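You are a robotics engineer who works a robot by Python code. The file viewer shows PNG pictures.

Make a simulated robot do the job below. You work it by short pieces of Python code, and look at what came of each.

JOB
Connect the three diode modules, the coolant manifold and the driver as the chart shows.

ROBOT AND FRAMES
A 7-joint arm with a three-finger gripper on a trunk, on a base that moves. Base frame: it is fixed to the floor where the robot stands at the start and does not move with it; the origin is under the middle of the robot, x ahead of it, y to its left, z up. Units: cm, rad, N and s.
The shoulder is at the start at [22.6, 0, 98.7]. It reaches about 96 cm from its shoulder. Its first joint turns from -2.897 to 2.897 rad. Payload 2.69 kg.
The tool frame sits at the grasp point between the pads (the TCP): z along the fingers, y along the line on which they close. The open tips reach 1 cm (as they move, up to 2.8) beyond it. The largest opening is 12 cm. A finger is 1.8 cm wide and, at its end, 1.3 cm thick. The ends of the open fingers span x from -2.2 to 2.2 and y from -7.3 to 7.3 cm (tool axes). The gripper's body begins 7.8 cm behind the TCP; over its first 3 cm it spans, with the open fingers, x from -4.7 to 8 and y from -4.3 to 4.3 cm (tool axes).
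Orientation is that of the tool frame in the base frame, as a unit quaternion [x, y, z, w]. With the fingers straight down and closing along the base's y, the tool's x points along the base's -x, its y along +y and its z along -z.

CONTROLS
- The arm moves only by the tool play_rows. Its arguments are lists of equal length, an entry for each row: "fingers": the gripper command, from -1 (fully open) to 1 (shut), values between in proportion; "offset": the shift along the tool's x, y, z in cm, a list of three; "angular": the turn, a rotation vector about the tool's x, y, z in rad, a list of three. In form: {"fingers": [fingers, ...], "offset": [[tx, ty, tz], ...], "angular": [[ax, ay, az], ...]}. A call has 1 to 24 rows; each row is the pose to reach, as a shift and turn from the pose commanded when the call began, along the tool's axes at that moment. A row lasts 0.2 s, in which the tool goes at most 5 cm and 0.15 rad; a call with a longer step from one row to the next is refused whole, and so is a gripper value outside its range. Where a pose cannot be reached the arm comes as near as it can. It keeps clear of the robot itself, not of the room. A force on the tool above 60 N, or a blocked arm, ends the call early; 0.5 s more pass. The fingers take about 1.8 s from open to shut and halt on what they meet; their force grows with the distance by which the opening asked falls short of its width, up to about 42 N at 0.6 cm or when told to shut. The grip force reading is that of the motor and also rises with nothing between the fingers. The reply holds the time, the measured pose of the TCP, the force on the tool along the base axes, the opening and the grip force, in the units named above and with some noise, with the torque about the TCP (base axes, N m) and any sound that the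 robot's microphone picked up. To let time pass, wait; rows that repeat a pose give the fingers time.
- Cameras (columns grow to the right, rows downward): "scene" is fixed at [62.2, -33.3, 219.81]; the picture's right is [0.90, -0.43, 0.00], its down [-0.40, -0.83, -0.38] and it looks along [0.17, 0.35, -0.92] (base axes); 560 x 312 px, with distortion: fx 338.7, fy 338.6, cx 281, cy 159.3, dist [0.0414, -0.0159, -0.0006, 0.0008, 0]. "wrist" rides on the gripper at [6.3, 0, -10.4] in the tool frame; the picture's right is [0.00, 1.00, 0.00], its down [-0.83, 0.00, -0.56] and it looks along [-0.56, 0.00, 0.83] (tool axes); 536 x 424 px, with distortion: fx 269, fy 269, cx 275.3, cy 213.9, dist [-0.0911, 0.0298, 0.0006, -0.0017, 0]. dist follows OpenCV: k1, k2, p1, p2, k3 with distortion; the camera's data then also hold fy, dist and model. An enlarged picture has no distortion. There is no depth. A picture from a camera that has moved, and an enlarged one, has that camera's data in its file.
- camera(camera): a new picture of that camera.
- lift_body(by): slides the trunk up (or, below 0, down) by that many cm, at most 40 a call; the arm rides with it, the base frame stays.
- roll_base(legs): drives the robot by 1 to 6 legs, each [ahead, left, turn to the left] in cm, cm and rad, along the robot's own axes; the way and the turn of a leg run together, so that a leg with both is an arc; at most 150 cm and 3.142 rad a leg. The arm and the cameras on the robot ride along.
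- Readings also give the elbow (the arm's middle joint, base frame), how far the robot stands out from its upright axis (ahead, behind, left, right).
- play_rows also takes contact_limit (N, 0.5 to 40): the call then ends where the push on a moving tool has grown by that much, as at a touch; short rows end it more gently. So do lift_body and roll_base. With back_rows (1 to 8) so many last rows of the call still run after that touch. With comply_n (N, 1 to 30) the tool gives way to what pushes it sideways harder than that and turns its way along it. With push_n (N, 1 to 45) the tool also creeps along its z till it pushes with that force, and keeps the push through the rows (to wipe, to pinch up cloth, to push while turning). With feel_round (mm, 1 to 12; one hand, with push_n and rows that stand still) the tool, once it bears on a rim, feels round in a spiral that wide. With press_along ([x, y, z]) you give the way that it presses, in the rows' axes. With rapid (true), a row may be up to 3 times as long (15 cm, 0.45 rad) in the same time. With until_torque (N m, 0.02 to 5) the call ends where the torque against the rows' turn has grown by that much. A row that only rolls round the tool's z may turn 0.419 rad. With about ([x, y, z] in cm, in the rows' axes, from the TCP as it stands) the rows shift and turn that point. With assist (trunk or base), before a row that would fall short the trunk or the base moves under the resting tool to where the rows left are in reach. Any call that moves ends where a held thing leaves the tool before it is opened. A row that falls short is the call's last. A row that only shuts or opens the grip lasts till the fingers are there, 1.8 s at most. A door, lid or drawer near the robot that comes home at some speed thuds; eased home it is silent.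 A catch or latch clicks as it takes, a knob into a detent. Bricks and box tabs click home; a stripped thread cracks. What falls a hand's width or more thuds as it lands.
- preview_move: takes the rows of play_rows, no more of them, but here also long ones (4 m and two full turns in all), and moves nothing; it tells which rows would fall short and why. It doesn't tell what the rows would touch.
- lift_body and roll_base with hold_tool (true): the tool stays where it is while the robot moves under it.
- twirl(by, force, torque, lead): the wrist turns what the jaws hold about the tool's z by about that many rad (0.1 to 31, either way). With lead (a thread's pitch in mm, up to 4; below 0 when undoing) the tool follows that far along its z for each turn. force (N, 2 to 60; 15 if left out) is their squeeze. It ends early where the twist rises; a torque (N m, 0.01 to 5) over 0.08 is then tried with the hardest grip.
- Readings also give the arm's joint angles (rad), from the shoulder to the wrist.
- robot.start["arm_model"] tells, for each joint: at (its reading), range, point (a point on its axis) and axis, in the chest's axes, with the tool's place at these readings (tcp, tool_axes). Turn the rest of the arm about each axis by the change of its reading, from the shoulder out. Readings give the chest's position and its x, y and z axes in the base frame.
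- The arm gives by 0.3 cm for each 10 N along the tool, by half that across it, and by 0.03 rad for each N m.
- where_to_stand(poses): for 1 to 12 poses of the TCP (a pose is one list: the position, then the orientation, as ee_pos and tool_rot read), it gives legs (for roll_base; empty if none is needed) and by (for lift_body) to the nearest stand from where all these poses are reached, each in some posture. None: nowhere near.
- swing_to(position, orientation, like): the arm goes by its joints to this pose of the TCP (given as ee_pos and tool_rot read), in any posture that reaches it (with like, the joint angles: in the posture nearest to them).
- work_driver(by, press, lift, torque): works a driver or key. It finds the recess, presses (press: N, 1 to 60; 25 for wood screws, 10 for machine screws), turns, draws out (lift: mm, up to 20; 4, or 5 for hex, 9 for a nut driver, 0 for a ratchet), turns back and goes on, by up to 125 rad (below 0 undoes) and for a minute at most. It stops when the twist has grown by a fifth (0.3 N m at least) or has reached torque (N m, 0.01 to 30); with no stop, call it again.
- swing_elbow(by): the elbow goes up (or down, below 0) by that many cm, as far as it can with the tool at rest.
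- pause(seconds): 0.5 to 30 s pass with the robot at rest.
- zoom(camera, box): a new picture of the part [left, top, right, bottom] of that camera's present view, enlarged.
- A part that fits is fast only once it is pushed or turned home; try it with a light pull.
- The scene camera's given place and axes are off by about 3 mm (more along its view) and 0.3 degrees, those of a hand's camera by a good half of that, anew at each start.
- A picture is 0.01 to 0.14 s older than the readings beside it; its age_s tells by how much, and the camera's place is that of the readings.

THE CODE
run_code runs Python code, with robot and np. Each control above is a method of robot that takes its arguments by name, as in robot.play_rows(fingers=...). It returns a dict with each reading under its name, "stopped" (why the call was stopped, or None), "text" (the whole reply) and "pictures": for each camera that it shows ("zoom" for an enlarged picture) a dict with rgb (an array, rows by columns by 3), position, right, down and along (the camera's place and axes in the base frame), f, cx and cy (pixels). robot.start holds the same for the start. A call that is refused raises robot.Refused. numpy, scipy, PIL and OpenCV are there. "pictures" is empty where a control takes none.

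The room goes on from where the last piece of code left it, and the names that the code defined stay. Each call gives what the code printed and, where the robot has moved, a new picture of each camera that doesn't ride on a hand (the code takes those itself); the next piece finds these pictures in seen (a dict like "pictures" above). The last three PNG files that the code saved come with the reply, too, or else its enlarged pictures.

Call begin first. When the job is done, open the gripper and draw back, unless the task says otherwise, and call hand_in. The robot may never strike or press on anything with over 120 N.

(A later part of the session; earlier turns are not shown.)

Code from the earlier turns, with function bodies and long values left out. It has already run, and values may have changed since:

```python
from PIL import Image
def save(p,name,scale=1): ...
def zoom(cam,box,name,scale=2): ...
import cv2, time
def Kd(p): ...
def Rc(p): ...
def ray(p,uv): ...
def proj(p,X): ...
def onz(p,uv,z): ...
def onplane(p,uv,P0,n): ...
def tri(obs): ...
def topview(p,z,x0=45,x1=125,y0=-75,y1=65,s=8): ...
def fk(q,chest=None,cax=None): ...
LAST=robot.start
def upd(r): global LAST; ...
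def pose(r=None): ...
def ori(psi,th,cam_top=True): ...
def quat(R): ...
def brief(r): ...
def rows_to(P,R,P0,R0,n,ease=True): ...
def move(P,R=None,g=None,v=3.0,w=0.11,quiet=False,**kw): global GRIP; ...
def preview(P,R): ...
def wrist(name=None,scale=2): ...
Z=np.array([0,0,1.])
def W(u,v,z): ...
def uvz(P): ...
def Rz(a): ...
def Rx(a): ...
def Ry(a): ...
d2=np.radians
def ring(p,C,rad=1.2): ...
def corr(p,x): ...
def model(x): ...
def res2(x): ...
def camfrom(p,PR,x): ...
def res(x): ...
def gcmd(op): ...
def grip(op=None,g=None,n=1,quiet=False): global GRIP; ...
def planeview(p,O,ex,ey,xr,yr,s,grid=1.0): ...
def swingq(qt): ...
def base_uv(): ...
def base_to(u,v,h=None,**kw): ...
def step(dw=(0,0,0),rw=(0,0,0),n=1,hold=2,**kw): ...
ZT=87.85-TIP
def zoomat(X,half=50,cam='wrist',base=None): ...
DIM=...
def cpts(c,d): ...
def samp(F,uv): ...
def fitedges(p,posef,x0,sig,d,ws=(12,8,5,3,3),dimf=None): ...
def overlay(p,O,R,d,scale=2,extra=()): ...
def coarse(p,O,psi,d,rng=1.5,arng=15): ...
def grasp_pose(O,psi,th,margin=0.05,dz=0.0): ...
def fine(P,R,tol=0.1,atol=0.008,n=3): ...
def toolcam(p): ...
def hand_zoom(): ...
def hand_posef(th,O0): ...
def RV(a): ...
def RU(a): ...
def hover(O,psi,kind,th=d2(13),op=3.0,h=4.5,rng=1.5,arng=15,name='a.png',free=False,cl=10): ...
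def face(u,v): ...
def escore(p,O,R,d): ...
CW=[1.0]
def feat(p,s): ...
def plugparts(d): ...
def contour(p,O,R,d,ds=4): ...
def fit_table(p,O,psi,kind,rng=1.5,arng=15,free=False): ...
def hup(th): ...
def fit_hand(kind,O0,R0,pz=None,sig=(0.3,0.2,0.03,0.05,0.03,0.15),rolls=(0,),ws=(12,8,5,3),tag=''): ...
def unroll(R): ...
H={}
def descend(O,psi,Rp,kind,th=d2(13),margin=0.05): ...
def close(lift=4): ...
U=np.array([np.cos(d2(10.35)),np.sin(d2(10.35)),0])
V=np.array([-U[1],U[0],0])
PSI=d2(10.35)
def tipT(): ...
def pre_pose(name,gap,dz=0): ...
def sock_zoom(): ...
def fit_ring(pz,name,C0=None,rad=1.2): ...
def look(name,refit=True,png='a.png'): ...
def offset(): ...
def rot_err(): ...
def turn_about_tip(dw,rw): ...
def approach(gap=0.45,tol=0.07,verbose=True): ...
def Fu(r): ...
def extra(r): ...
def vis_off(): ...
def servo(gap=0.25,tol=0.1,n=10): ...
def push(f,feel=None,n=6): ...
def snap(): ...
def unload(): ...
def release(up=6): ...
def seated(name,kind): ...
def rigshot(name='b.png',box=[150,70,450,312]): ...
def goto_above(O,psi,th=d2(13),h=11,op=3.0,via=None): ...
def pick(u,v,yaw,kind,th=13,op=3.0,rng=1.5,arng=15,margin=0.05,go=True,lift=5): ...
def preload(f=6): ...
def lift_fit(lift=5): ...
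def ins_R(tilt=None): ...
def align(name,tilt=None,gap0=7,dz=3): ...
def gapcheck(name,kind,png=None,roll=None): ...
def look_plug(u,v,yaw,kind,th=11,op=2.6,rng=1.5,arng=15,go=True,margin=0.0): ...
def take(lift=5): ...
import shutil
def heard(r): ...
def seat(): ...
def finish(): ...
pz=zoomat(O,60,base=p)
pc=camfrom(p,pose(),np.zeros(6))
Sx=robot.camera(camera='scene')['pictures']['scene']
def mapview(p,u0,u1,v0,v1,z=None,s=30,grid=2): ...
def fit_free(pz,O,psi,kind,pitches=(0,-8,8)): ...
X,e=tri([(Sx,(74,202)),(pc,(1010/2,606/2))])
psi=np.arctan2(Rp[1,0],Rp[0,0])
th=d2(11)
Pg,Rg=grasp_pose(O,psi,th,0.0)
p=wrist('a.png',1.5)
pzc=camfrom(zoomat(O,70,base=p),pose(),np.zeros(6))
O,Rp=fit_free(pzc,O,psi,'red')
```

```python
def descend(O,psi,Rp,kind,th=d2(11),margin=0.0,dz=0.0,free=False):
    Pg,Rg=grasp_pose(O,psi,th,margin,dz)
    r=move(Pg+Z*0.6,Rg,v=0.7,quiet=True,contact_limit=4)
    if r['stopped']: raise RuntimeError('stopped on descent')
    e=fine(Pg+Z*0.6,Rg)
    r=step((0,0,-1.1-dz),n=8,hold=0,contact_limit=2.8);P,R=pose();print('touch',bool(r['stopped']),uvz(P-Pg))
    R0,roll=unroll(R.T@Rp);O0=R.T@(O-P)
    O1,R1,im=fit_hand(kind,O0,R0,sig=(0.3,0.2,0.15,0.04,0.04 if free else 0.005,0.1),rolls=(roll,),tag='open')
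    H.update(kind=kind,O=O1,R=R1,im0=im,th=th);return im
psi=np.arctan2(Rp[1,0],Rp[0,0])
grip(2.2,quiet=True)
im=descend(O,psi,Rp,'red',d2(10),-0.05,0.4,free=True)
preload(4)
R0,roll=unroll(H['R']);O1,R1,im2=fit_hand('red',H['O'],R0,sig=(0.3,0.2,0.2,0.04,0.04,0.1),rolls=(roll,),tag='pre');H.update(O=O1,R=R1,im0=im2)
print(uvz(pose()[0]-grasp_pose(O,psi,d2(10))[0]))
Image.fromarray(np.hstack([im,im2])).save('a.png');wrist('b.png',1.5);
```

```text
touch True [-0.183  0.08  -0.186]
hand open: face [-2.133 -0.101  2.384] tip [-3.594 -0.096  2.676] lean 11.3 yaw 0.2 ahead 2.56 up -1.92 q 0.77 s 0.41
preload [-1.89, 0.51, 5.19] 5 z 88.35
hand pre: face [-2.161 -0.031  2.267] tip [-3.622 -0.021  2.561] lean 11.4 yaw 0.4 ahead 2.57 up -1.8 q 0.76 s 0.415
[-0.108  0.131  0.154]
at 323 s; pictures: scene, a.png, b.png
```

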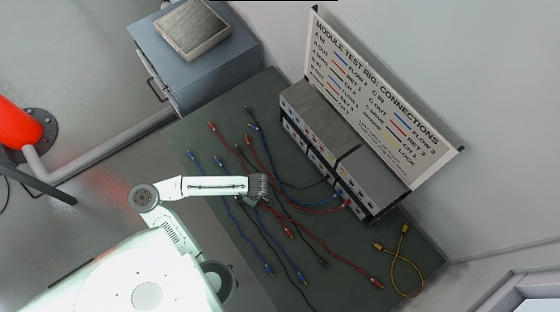

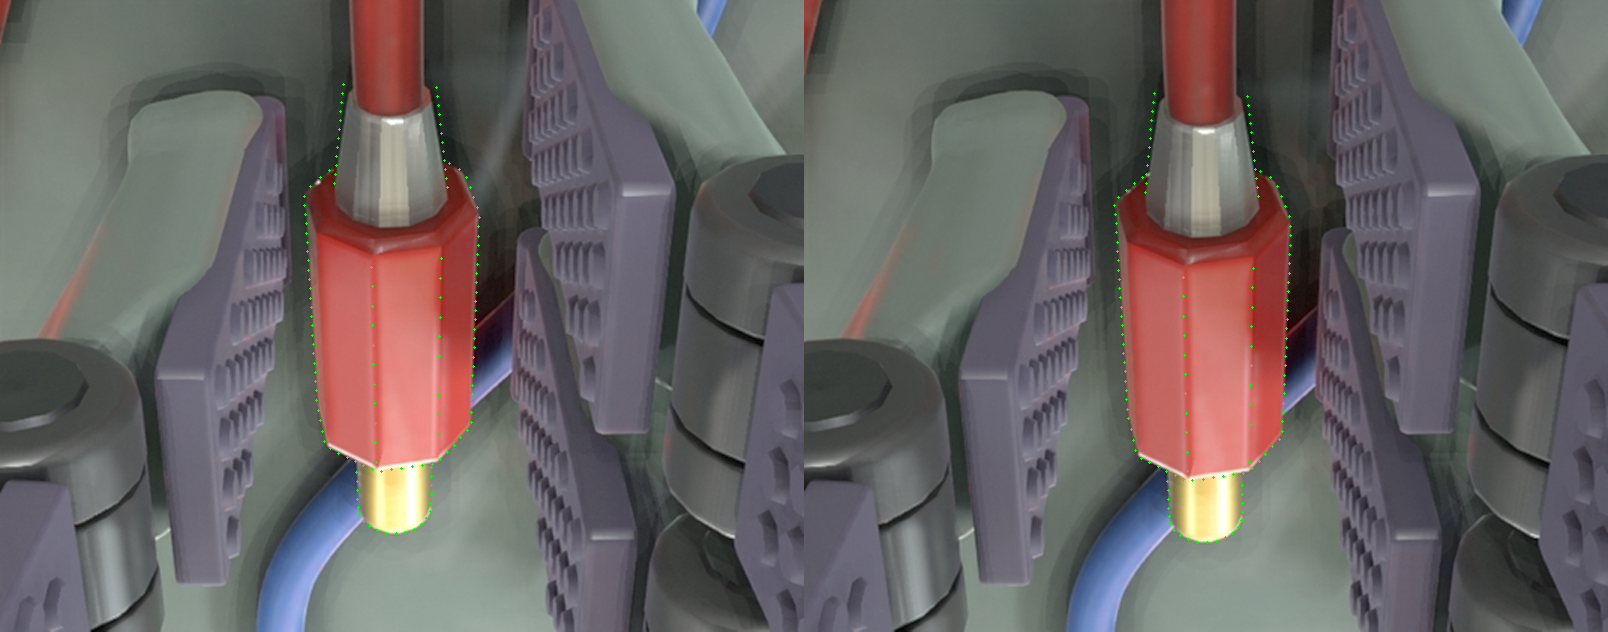

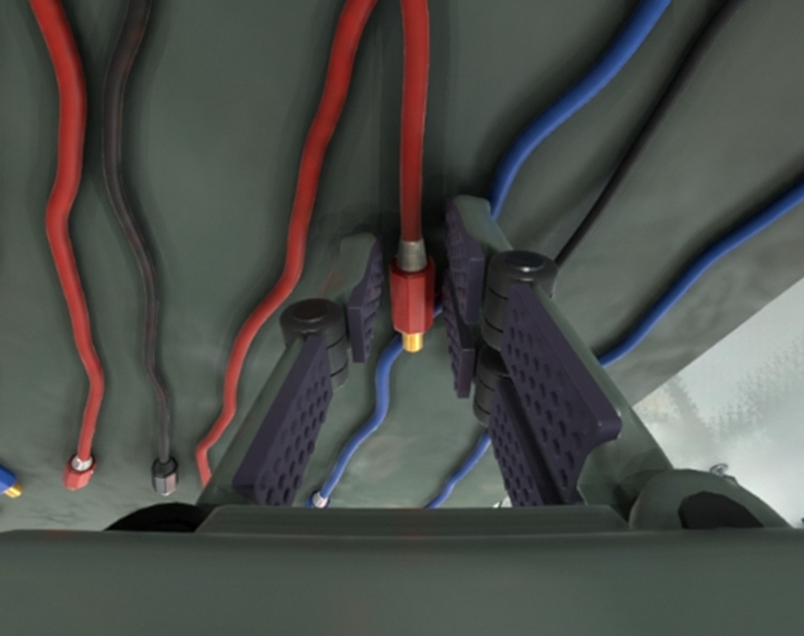

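```python
hd=np.array([np.cos(psi),np.sin(psi),0])
step(Z*0.1-hd*0.28,hold=2);print(LAST['mean force'])
R0,roll=unroll(H['R']);O1,R1,im2=fit_hand('red',H['O'],R0,sig=(0.3,0.2,0.2,0.04,0.04,0.1),rolls=(roll,),tag='pre');H.update(O=O1,R=R1,im0=im2)
for op in (1.8,1.45,1.1,0.7): r=grip(op,n=3,quiet=True)
print('grip',r['opening'],r['gripper_force'],r['mean force'])
lift_fit(5);wrist('b.png',1.5);
```

```text
[-0.68, 1.09, 2.9]
hand pre: face [-2.401 -0.079  2.357] tip [-3.859 -0.078  2.662] lean 11.9 yaw 0.0 ahead 2.83 up -1.81 q 0.77 s 0.415
grip 1.56 41.2 [0.37, -0.28, 0.05]
lifted: opening 1.56 42.0 [-0.06, 0.12, -0.36] None
hand shut: face [-2.621 -0.031  2.427] tip [-4.082 -0.061  2.715] lean 11.2 yaw -1.1 ahead 3.04 up -1.87 q 0.72 s 0.374
at 329 s; pictures: scene, a.png, b.png
```

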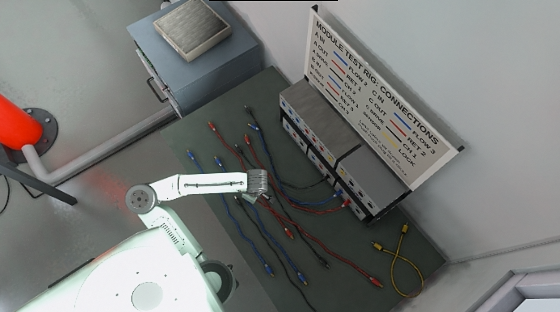

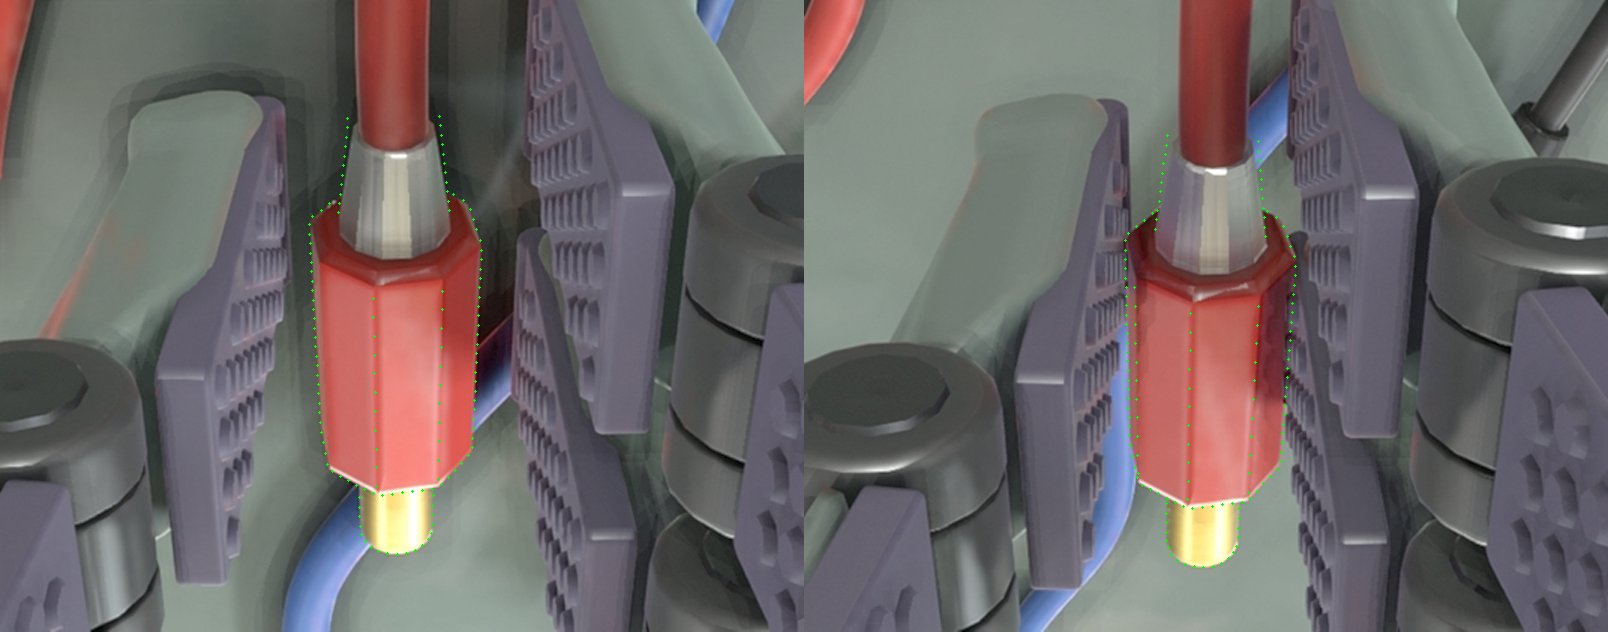

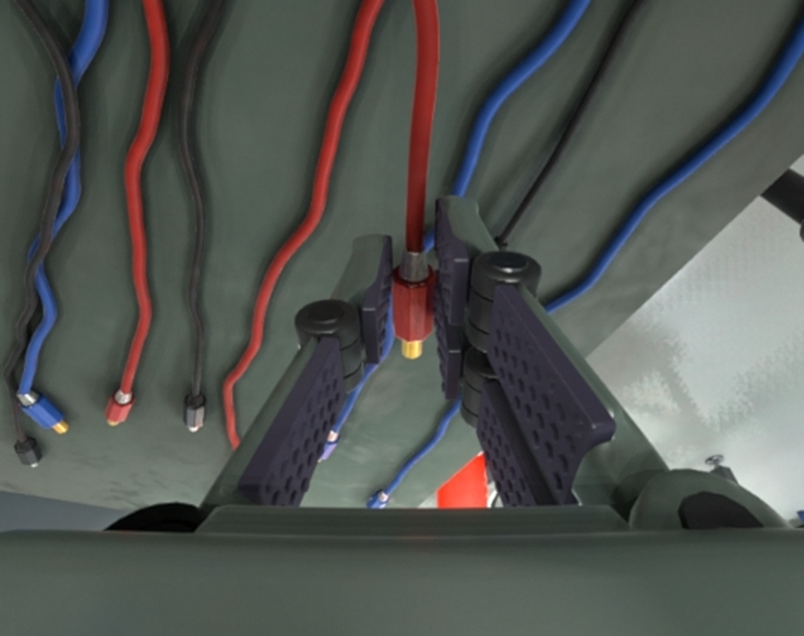

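```python
P,R=pose();move(P+Z*9,R,quiet=True,v=2)
move(W(80,-10,103),ori(PSI+d2(55),d2(12),False),quiet=True,v=2)
align('B_OUT',11.5,gap0=7,dz=7)
zs=rigshot('c.png')
```

```text
q [-1.265, 1.651, 1.339, 1.847, -1.595, -1.611, -0.625] elbow [ 55.967   4.935 107.58 ] open 1.52
hand now: face [-2.548 -0.053  2.42 ] tip [-4.007 -0.096  2.717] lean 11.5 yaw -1.6 ahead 2.98 up -1.86 q 0.75 s 0.374
B_OUT hole-tip (u,v,z) [ 2.711 -0.071 -0.239] ring q 1.0 ring-map [ 0.122 -0.069 -0.182] axis [ 1.    -0.008 -0.003]
  vis [ 2.569 -0.071 -0.128] 1.0
  vis [1.962 0.014 0.058] 1.0
  vis [ 1.259 -0.165 -0.071] 0.88
  vis [ 0.673 -0.029  0.092] 0.88
  vis [0.431 0.007 0.087] 0.81
  vis [ 0.281 -0.025 -0.007] 0.71
at 344 s; pictures: scene, a.png, b.png, c.png
```

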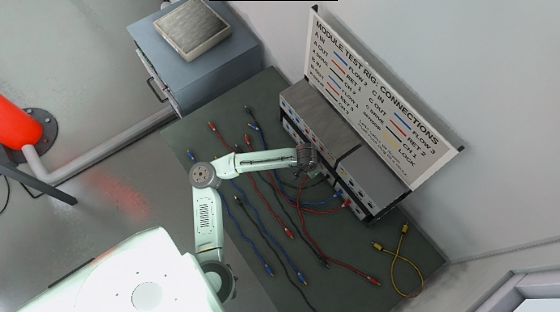

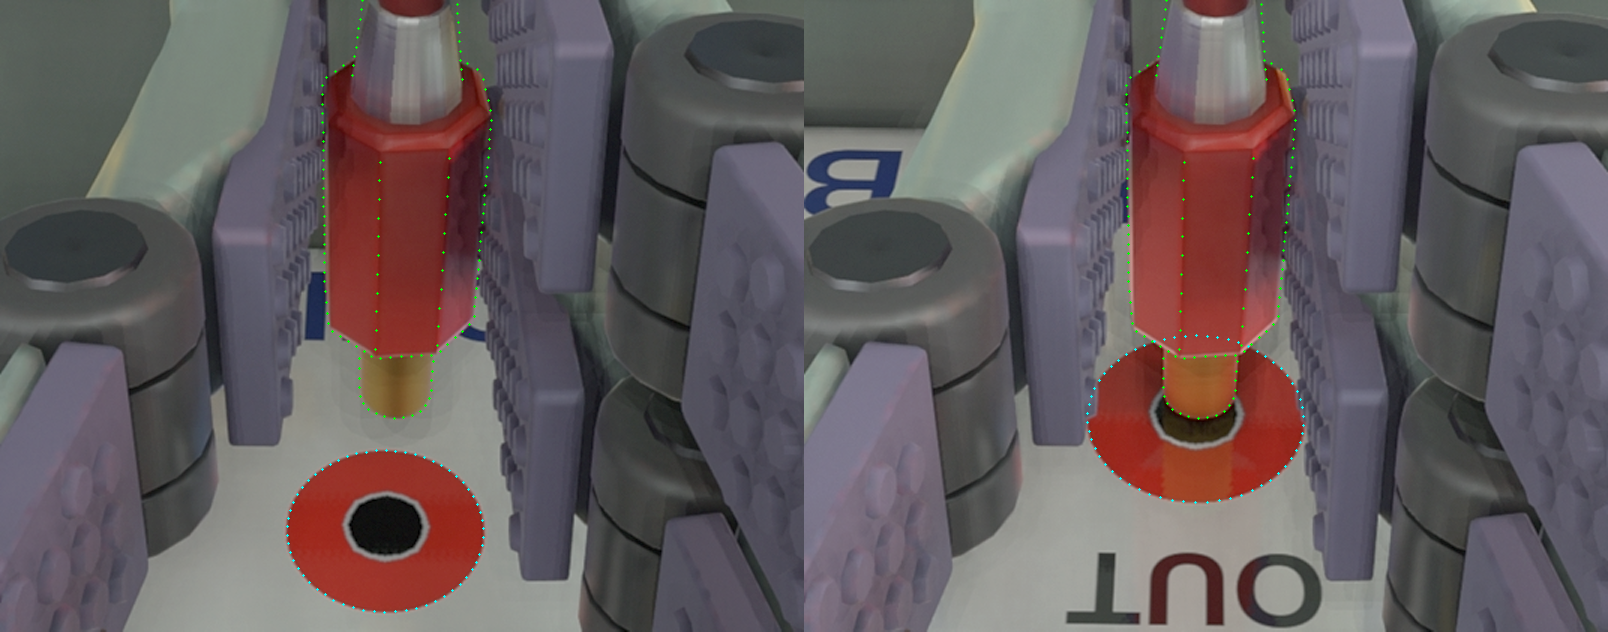

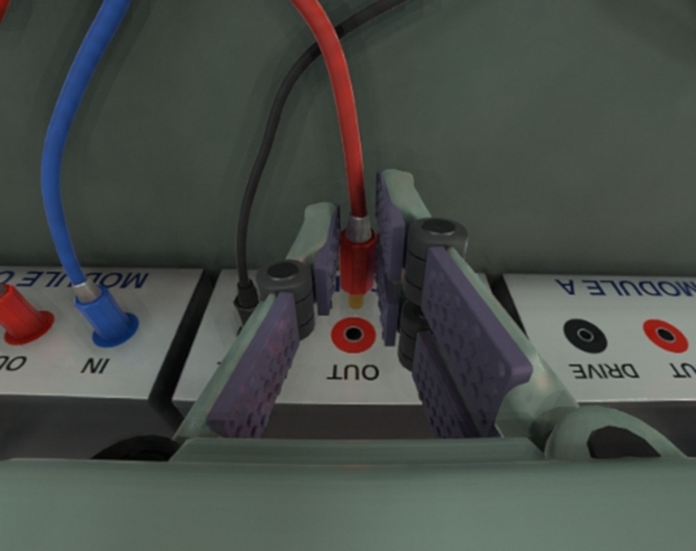

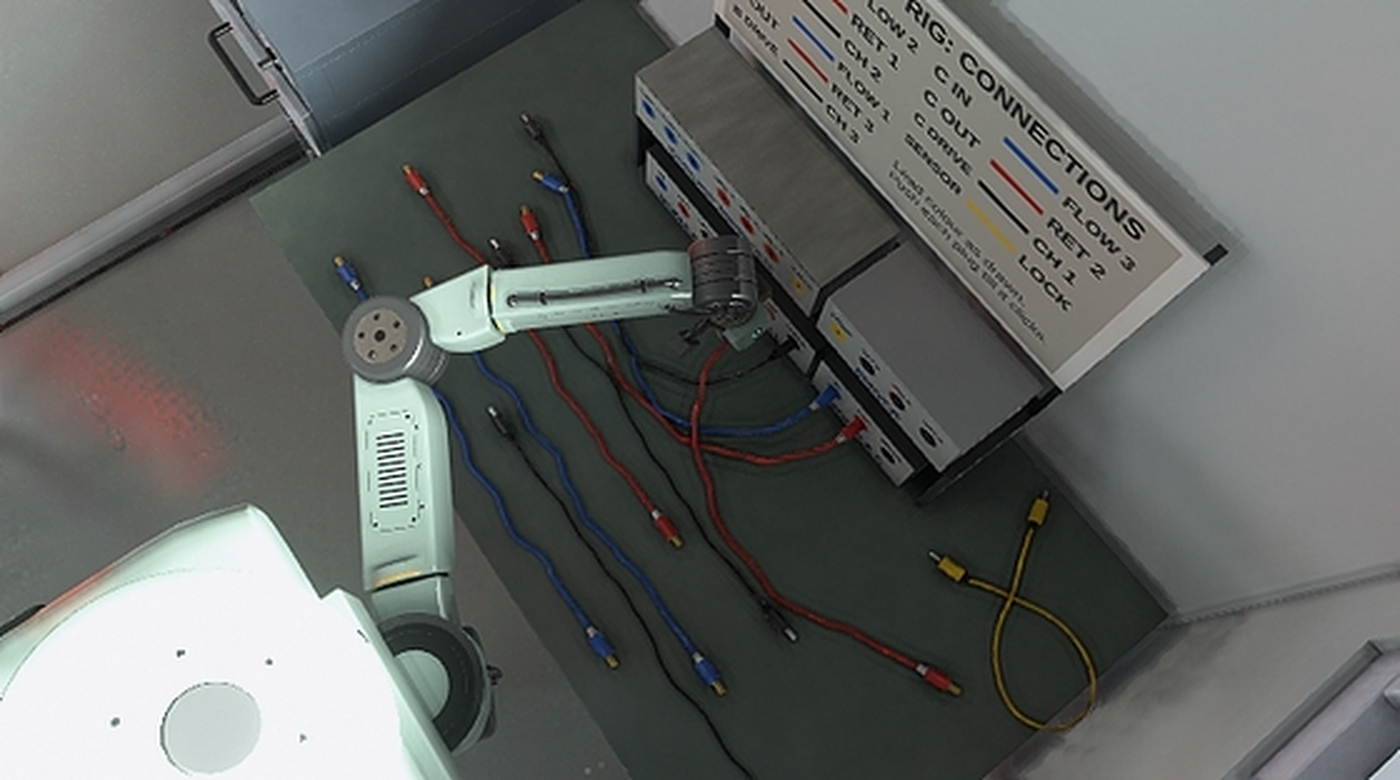

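```python
if finish():
    P,R=pose();move(P+Z*5-U*5,R,quiet=True)
```

```text
push 12 [-0.837  0.165 -0.038] [-5.23   0.416  1.07 ] open 1.52 stopped in row 6: it sank and bears again, or is held from two sides; the commanded pose is now the measured one the tool went since the first touch: [0.88, 0.17, 0.08] | stopped in row 6: it sank and bears again, or is held from two sides; the commanded pose is now the measured one
push 16 [-0.901  0.185  0.052] [-11.514  -0.428  -2.33 ] open 1.52 None 
push 20 [-1.347 -0.008 -0.067] [-13.946  -0.33   -2.31 ] open 1.52 None heard: snap
SNAP torque [-0.008  0.459  0.02 ]
unloaded [-3.246  0.481 -1.4  ]
open 2.74 

B_OUT gap 0.06 ring q 0.77 plug q 0.6
at 360 s; pictures: scene, c.png, a.png
```

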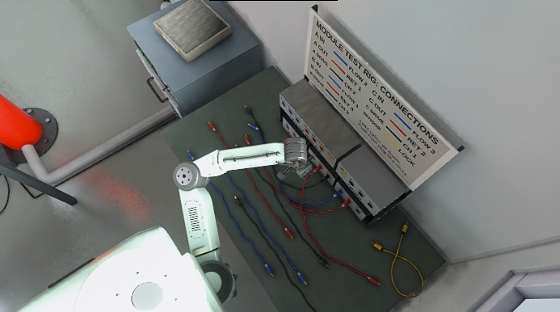

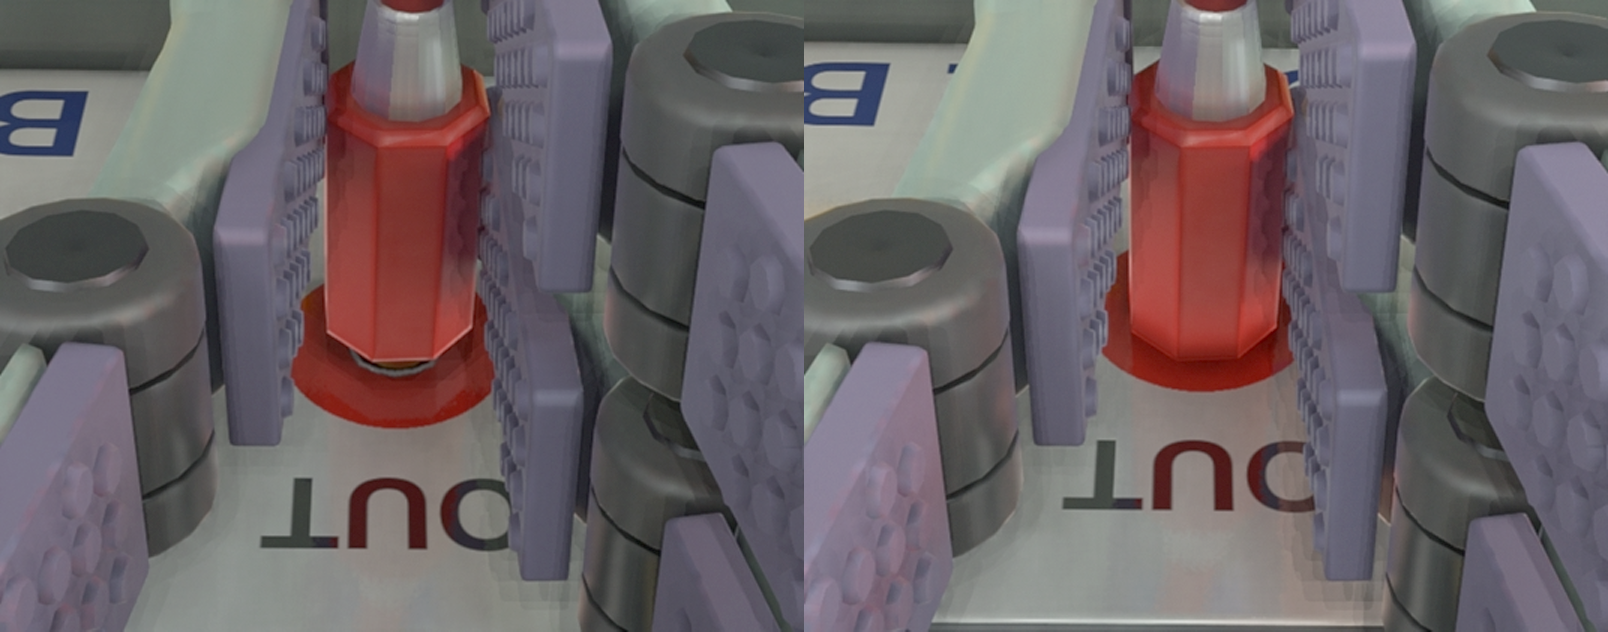

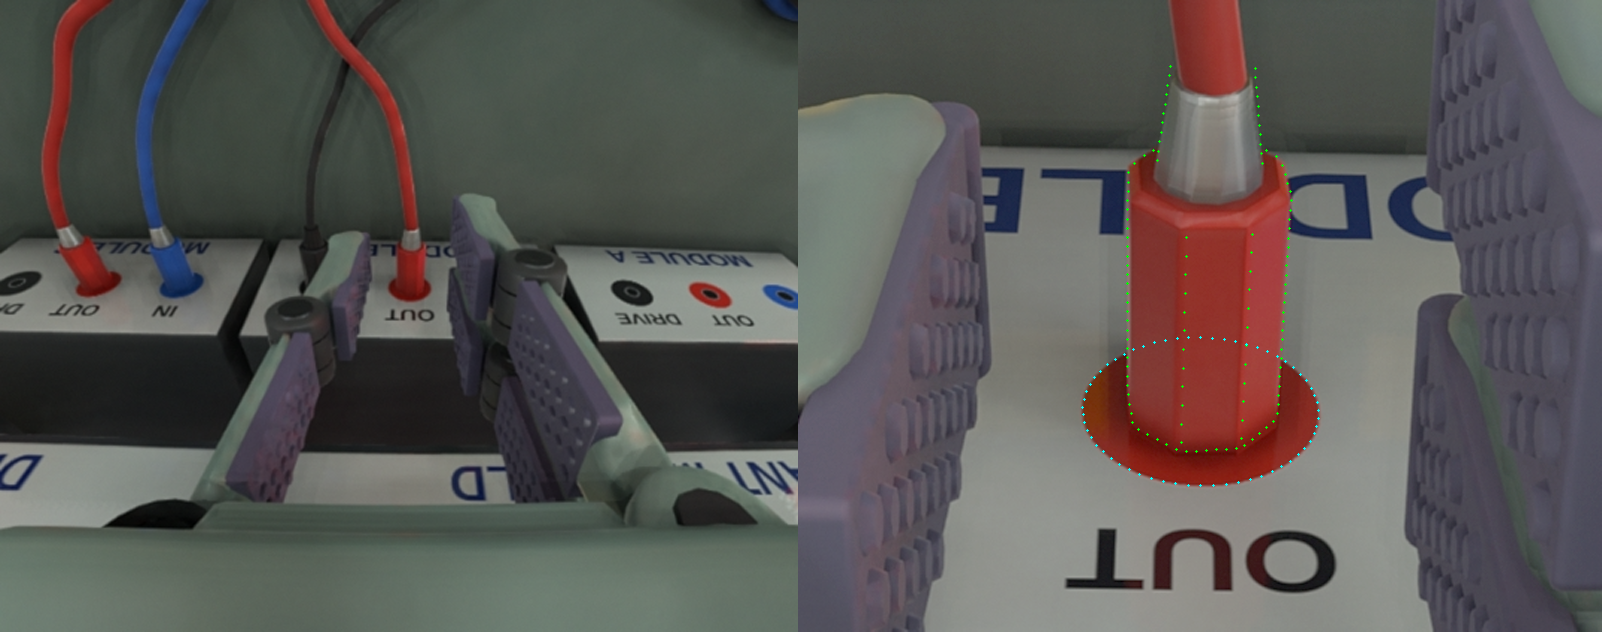

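```python
move(W(78,-12,106),ori(PSI+d2(50),d2(11),False),quiet=True)
base_to(18,-12)
look_plug(77,17.3,90,'black')
```

```text
t=364.4 p=[75.29, 17.33, 106.14] F=[-0.2, 0.1, 0.4] open=2.74 g=0.0 q=[-1.513, 1.946, 1.068, 2.028, -1.948, -1.812, -1.522] el=[41.71, 27.99, 118.62]
  base (array([ 17.927, -12.494]), 0.173) tool [ 77.178   3.521 106.14 ]
above: q [-1.621, 1.925, 1.307, 1.937, -1.817, -1.747, -1.941] elbow [ 42.785  21.035 117.57 ]
black face [76.478 16.799 86.194] yaw(rel) 90.1 pitch -0.0 roll -0.7 q 0.86 s 0.341
at 370 s; pictures: scene, b.png
```

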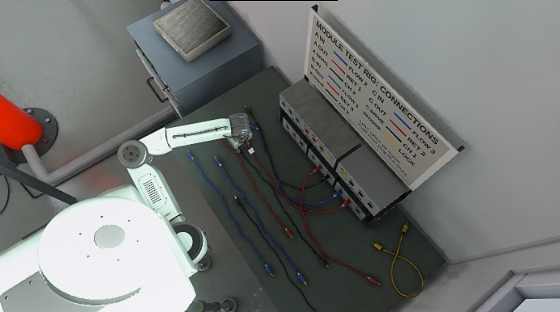

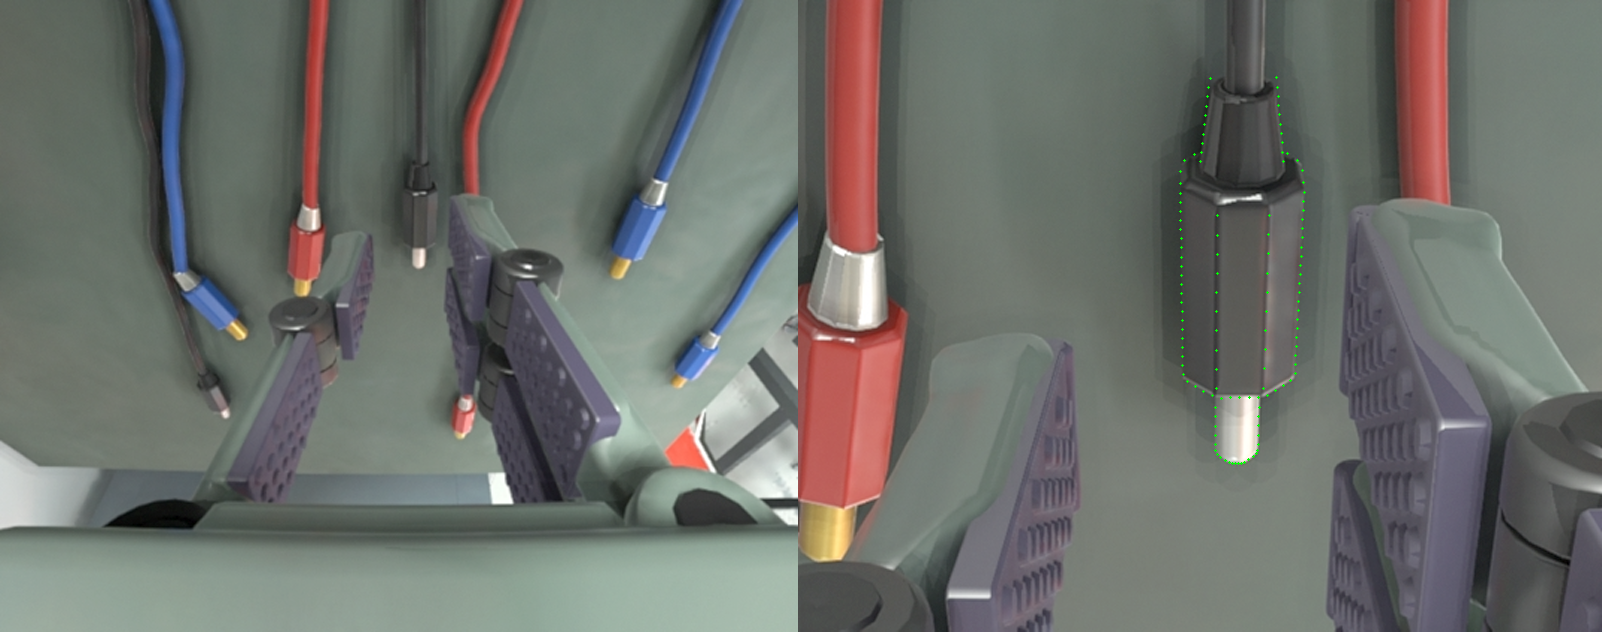

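```python
O1,psi1,Rp,kind,th,margin=H['pick']
grip(2.1,quiet=True)
im=descend(O1+U*0.1,psi1,Rp,kind,th,margin)
w0=wrist()
grip(4.2,n=3);step(Z*0.5,hold=1);grip(2.5,n=2,quiet=True)
w1=wrist()
Image.fromarray(cv2.resize(np.hstack([w0['rgb'],w1['rgb']]),None,fx=1.5,fy=1.5,interpolation=cv2.INTER_CUBIC)).save('b.png')
```

```text
touch True [0.101 0.053 0.584]
hand open: face [-2.179  0.081  3.318] tip [-3.641  0.087  3.607] lean 11.2 yaw 0.2 ahead 2.78 up -2.83 q 0.7 s 0.332
t=376.5 p=[72.81, 27.77, 88.98] F=[-0.5, 0.9, 0.7] open=4.2 g=0.0 q=[-1.62, 1.806, 1.489, 2.063, -1.639, -1.616, -2.032] el=[38.04, 29.61, 112.44]
  mean force: [-0.02, 0.29, -0.05] | joints allow a turn about the tool's z of: [4.887, -0.873]
at 378 s; pictures: scene, b.png
```

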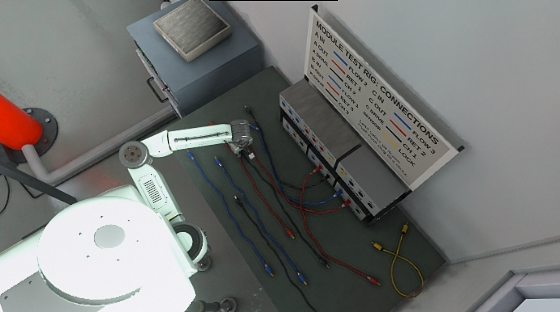

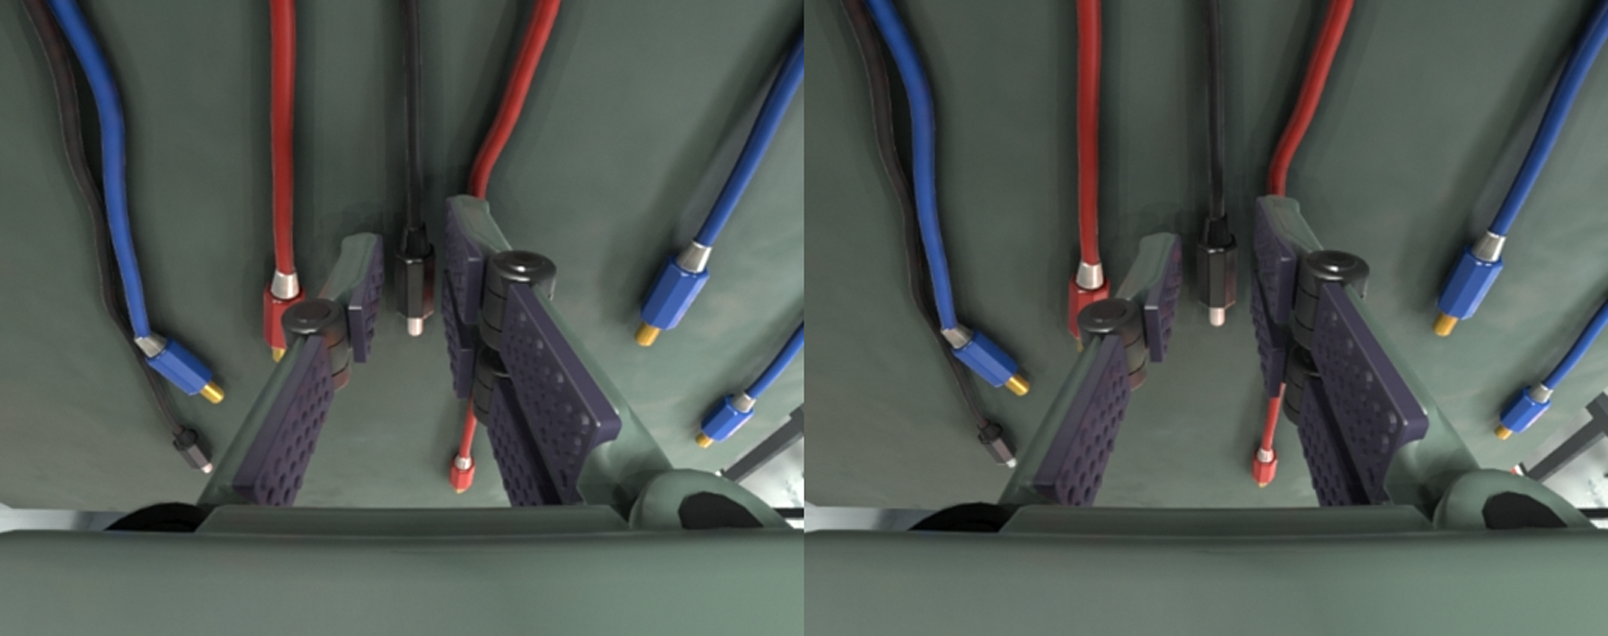

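```python
def sweep(p0,p1,yaw,h=0.12,up=5):
    R=ori(PSI+d2(yaw),0,False);z=ZT+2.3
    r=move(W(p0[0],p0[1],z+4),R,g=gcmd(0.3),v=1.5,quiet=True,contact_limit=6);grip(0.3,quiet=True)
    r=move(W(p0[0],p0[1],z+0.8),R,v=0.8,quiet=True,contact_limit=4);fine(W(p0[0],p0[1],z+0.8),R,tol=0.2)
    r=step((0,0,-1.3),n=8,hold=0,contact_limit=3);print('touch',bool(r['stopped']),uvz(pose()[0]))
    step((0,0,h),hold=1)
    d=W(p1[0]-p0[0],p1[1]-p0[1],0);r=step(d,n=int(np.ceil(np.linalg.norm(d)/0.5)),hold=1,contact_limit=8);print(r['stopped'],uvz(pose()[0]))
    step(-d/np.linalg.norm(d)*0.3+Z*0.5,hold=0);step(Z*up,n=3,hold=1)
step(Z*3,n=2)
sweep((76.8,21.6),(72.3,21.6),90)
look_plug(76.5,16.8,90,'black',go=False)
```

```text
touch True [76.82  21.539 87.82 ]
None [72.317 21.599 88.05 ]
black face [76.526 16.7   86.191] yaw(rel) 90.0 pitch -0.0 roll -1.0 q 0.79 s 0.323
at 395 s; pictures: scene, b.png
```

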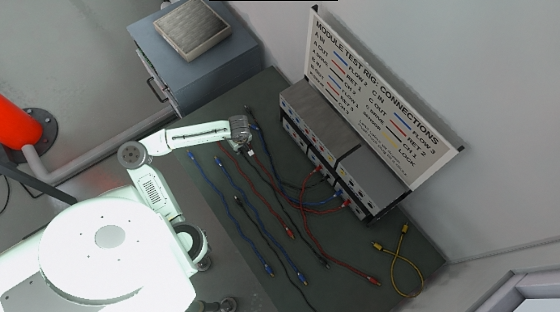

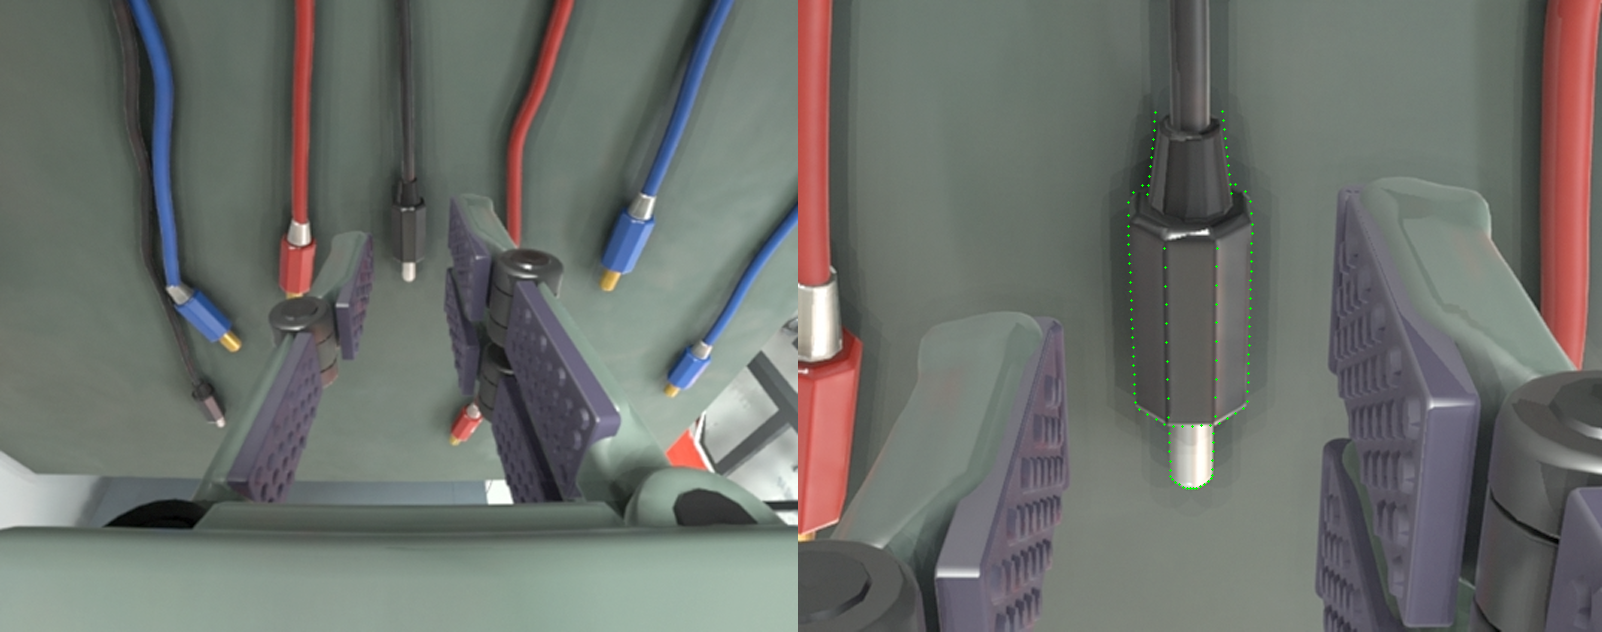

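```python
take(5);shutil.copy('a.png','c.png')
P,R=pose();move(P+Z*7,R,quiet=True,v=2)
move(W(82,7,101),ori(PSI+d2(45),d2(12),False),quiet=True,v=2)
align('A_DRIVE',11.8,gap0=7,dz=6)
```

```text
touch True [ 0.005 -0.074  0.034]
hand open: face [-2.359 -0.092  2.752] tip [-3.822 -0.102  3.034] lean 10.9 yaw -0.4 ahead 2.84 up -2.26 q 0.71 s 0.319
preload [-1.64, 1.58, 5.95] 6 z 88.19
grip 1.47 41.2 [-1.0, -1.74, 4.8]
lifted: opening 1.47 41.7 [0.06, -0.48, -0.31] None
hand shut: face [-2.632 -0.007  2.806] tip [-4.1   -0.018  3.059] lean 9.8 yaw -0.4 ahead 3.07 up -2.32 q 0.7 s 0.34
q [-1.222, 1.672, 1.347, 1.845, -1.606, -1.595, -0.653] elbow [ 56.487  19.692 108.27 ] open 1.47
hand now: face [-2.626 -0.013  2.806] tip [-4.094 -0.028  3.063] lean 9.9 yaw -0.6 ahead 3.07 up -2.31 q 0.73 s 0.341
A_DRIVE hole-tip (u,v,z) [ 2.735 -0.106 -0.078] ring q 1.0 ring-map [ 0.081 -0.122 -0.197] axis [ 1.    -0.008  0.03 ]
  vis [ 2.595 -0.106  0.033] 1.0
  vis [ 1.972 -0.111 -0.088] 1.0
  vis [ 1.431 -0.062 -0.065] 0.92
  vis [ 0.817 -0.014 -0.134] 0.82
  vis [0.365 0.043 0.022] 0.72
at 426 s; pictures: scene, c.png, a.png, b.png
```

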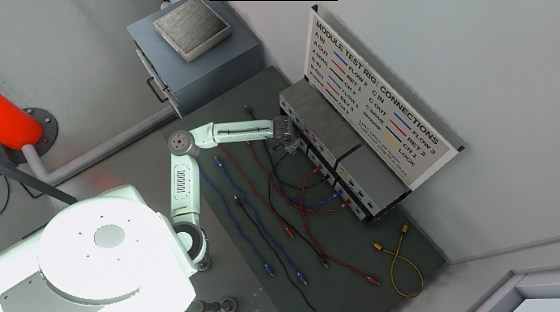

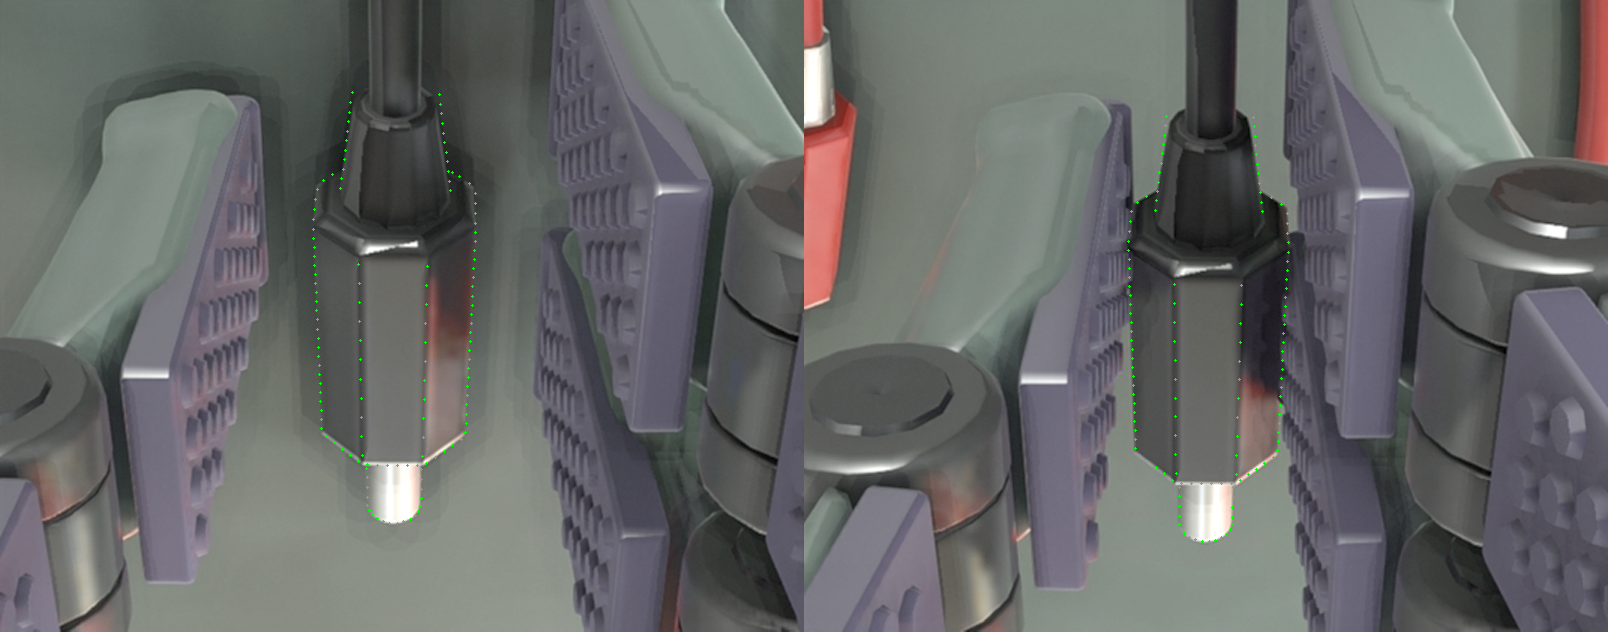

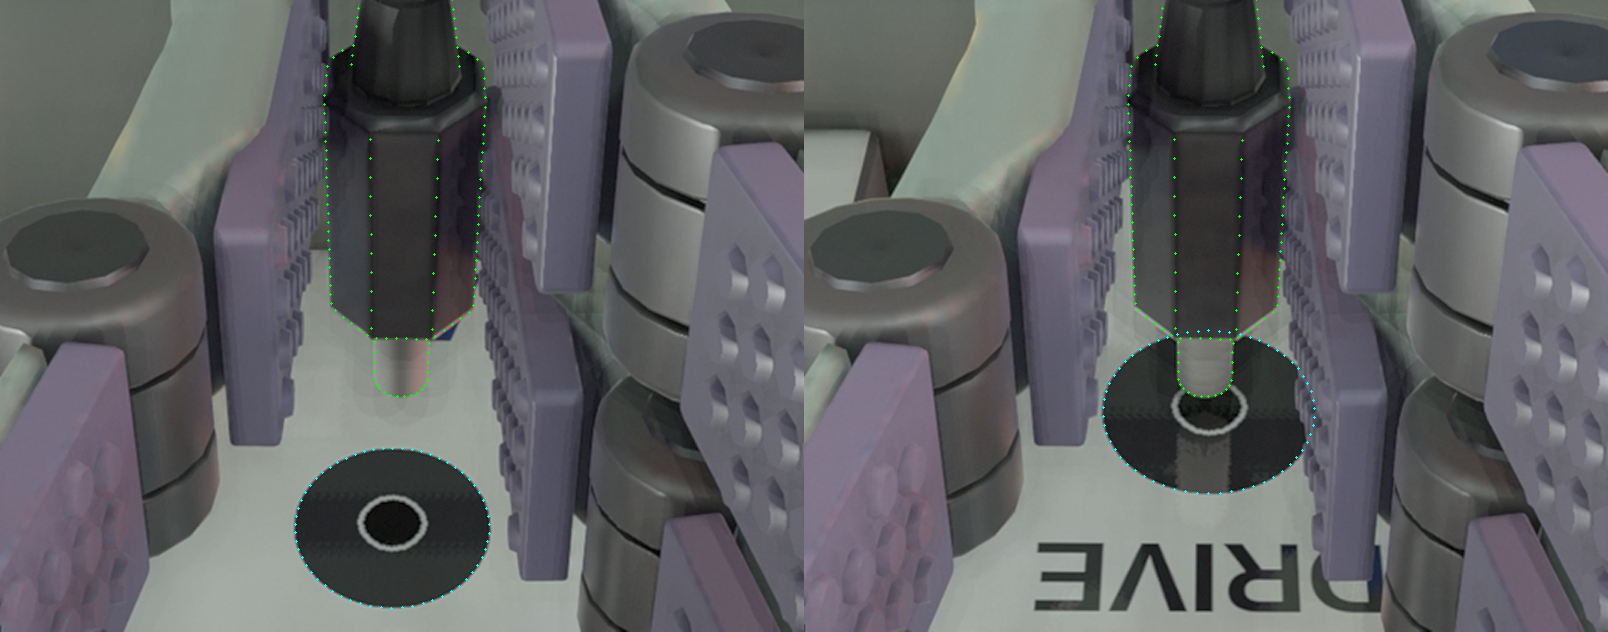

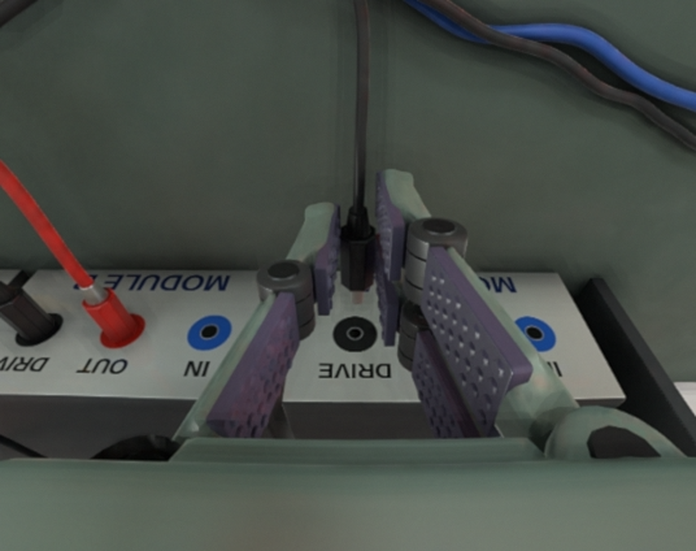

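```python
if finish():
    P,R=pose();move(P+Z*6-U*8,R,quiet=True)
    move(W(72,22,104),ori(PSI+d2(60),d2(11),False),quiet=True)
    zs=rigshot()
```

```text
push 12 [-1.351 -0.054 -0.039] [-4.164  0.018  0.43 ] open 1.47 stopped in row 6: it sank and bears again, or is held from two sides; the commanded pose is now the measured one the tool went since the first touch: [0.68, 0.14, 0.09] | stopped in row 6: it sank and bears again, or is held from two sides; the commanded pose is now the measured one
push 16 [-1.542 -0.043  0.135] [-9.691  0.316 -2.42 ] open 1.47 None heard: snap
push 20 [-1.543 -0.048  0.154] [-18.676  -0.737  -1.77 ] open 1.47 None 
SNAP torque [-0.018  0.4    0.   ]
unloaded [-2.437 -0.988 -1.8  ]
open 2.78 

A_DRIVE gap -0.02 ring q 0.69 plug q 0.77
at 444 s; pictures: scene, c.png, a.png, b.png
```

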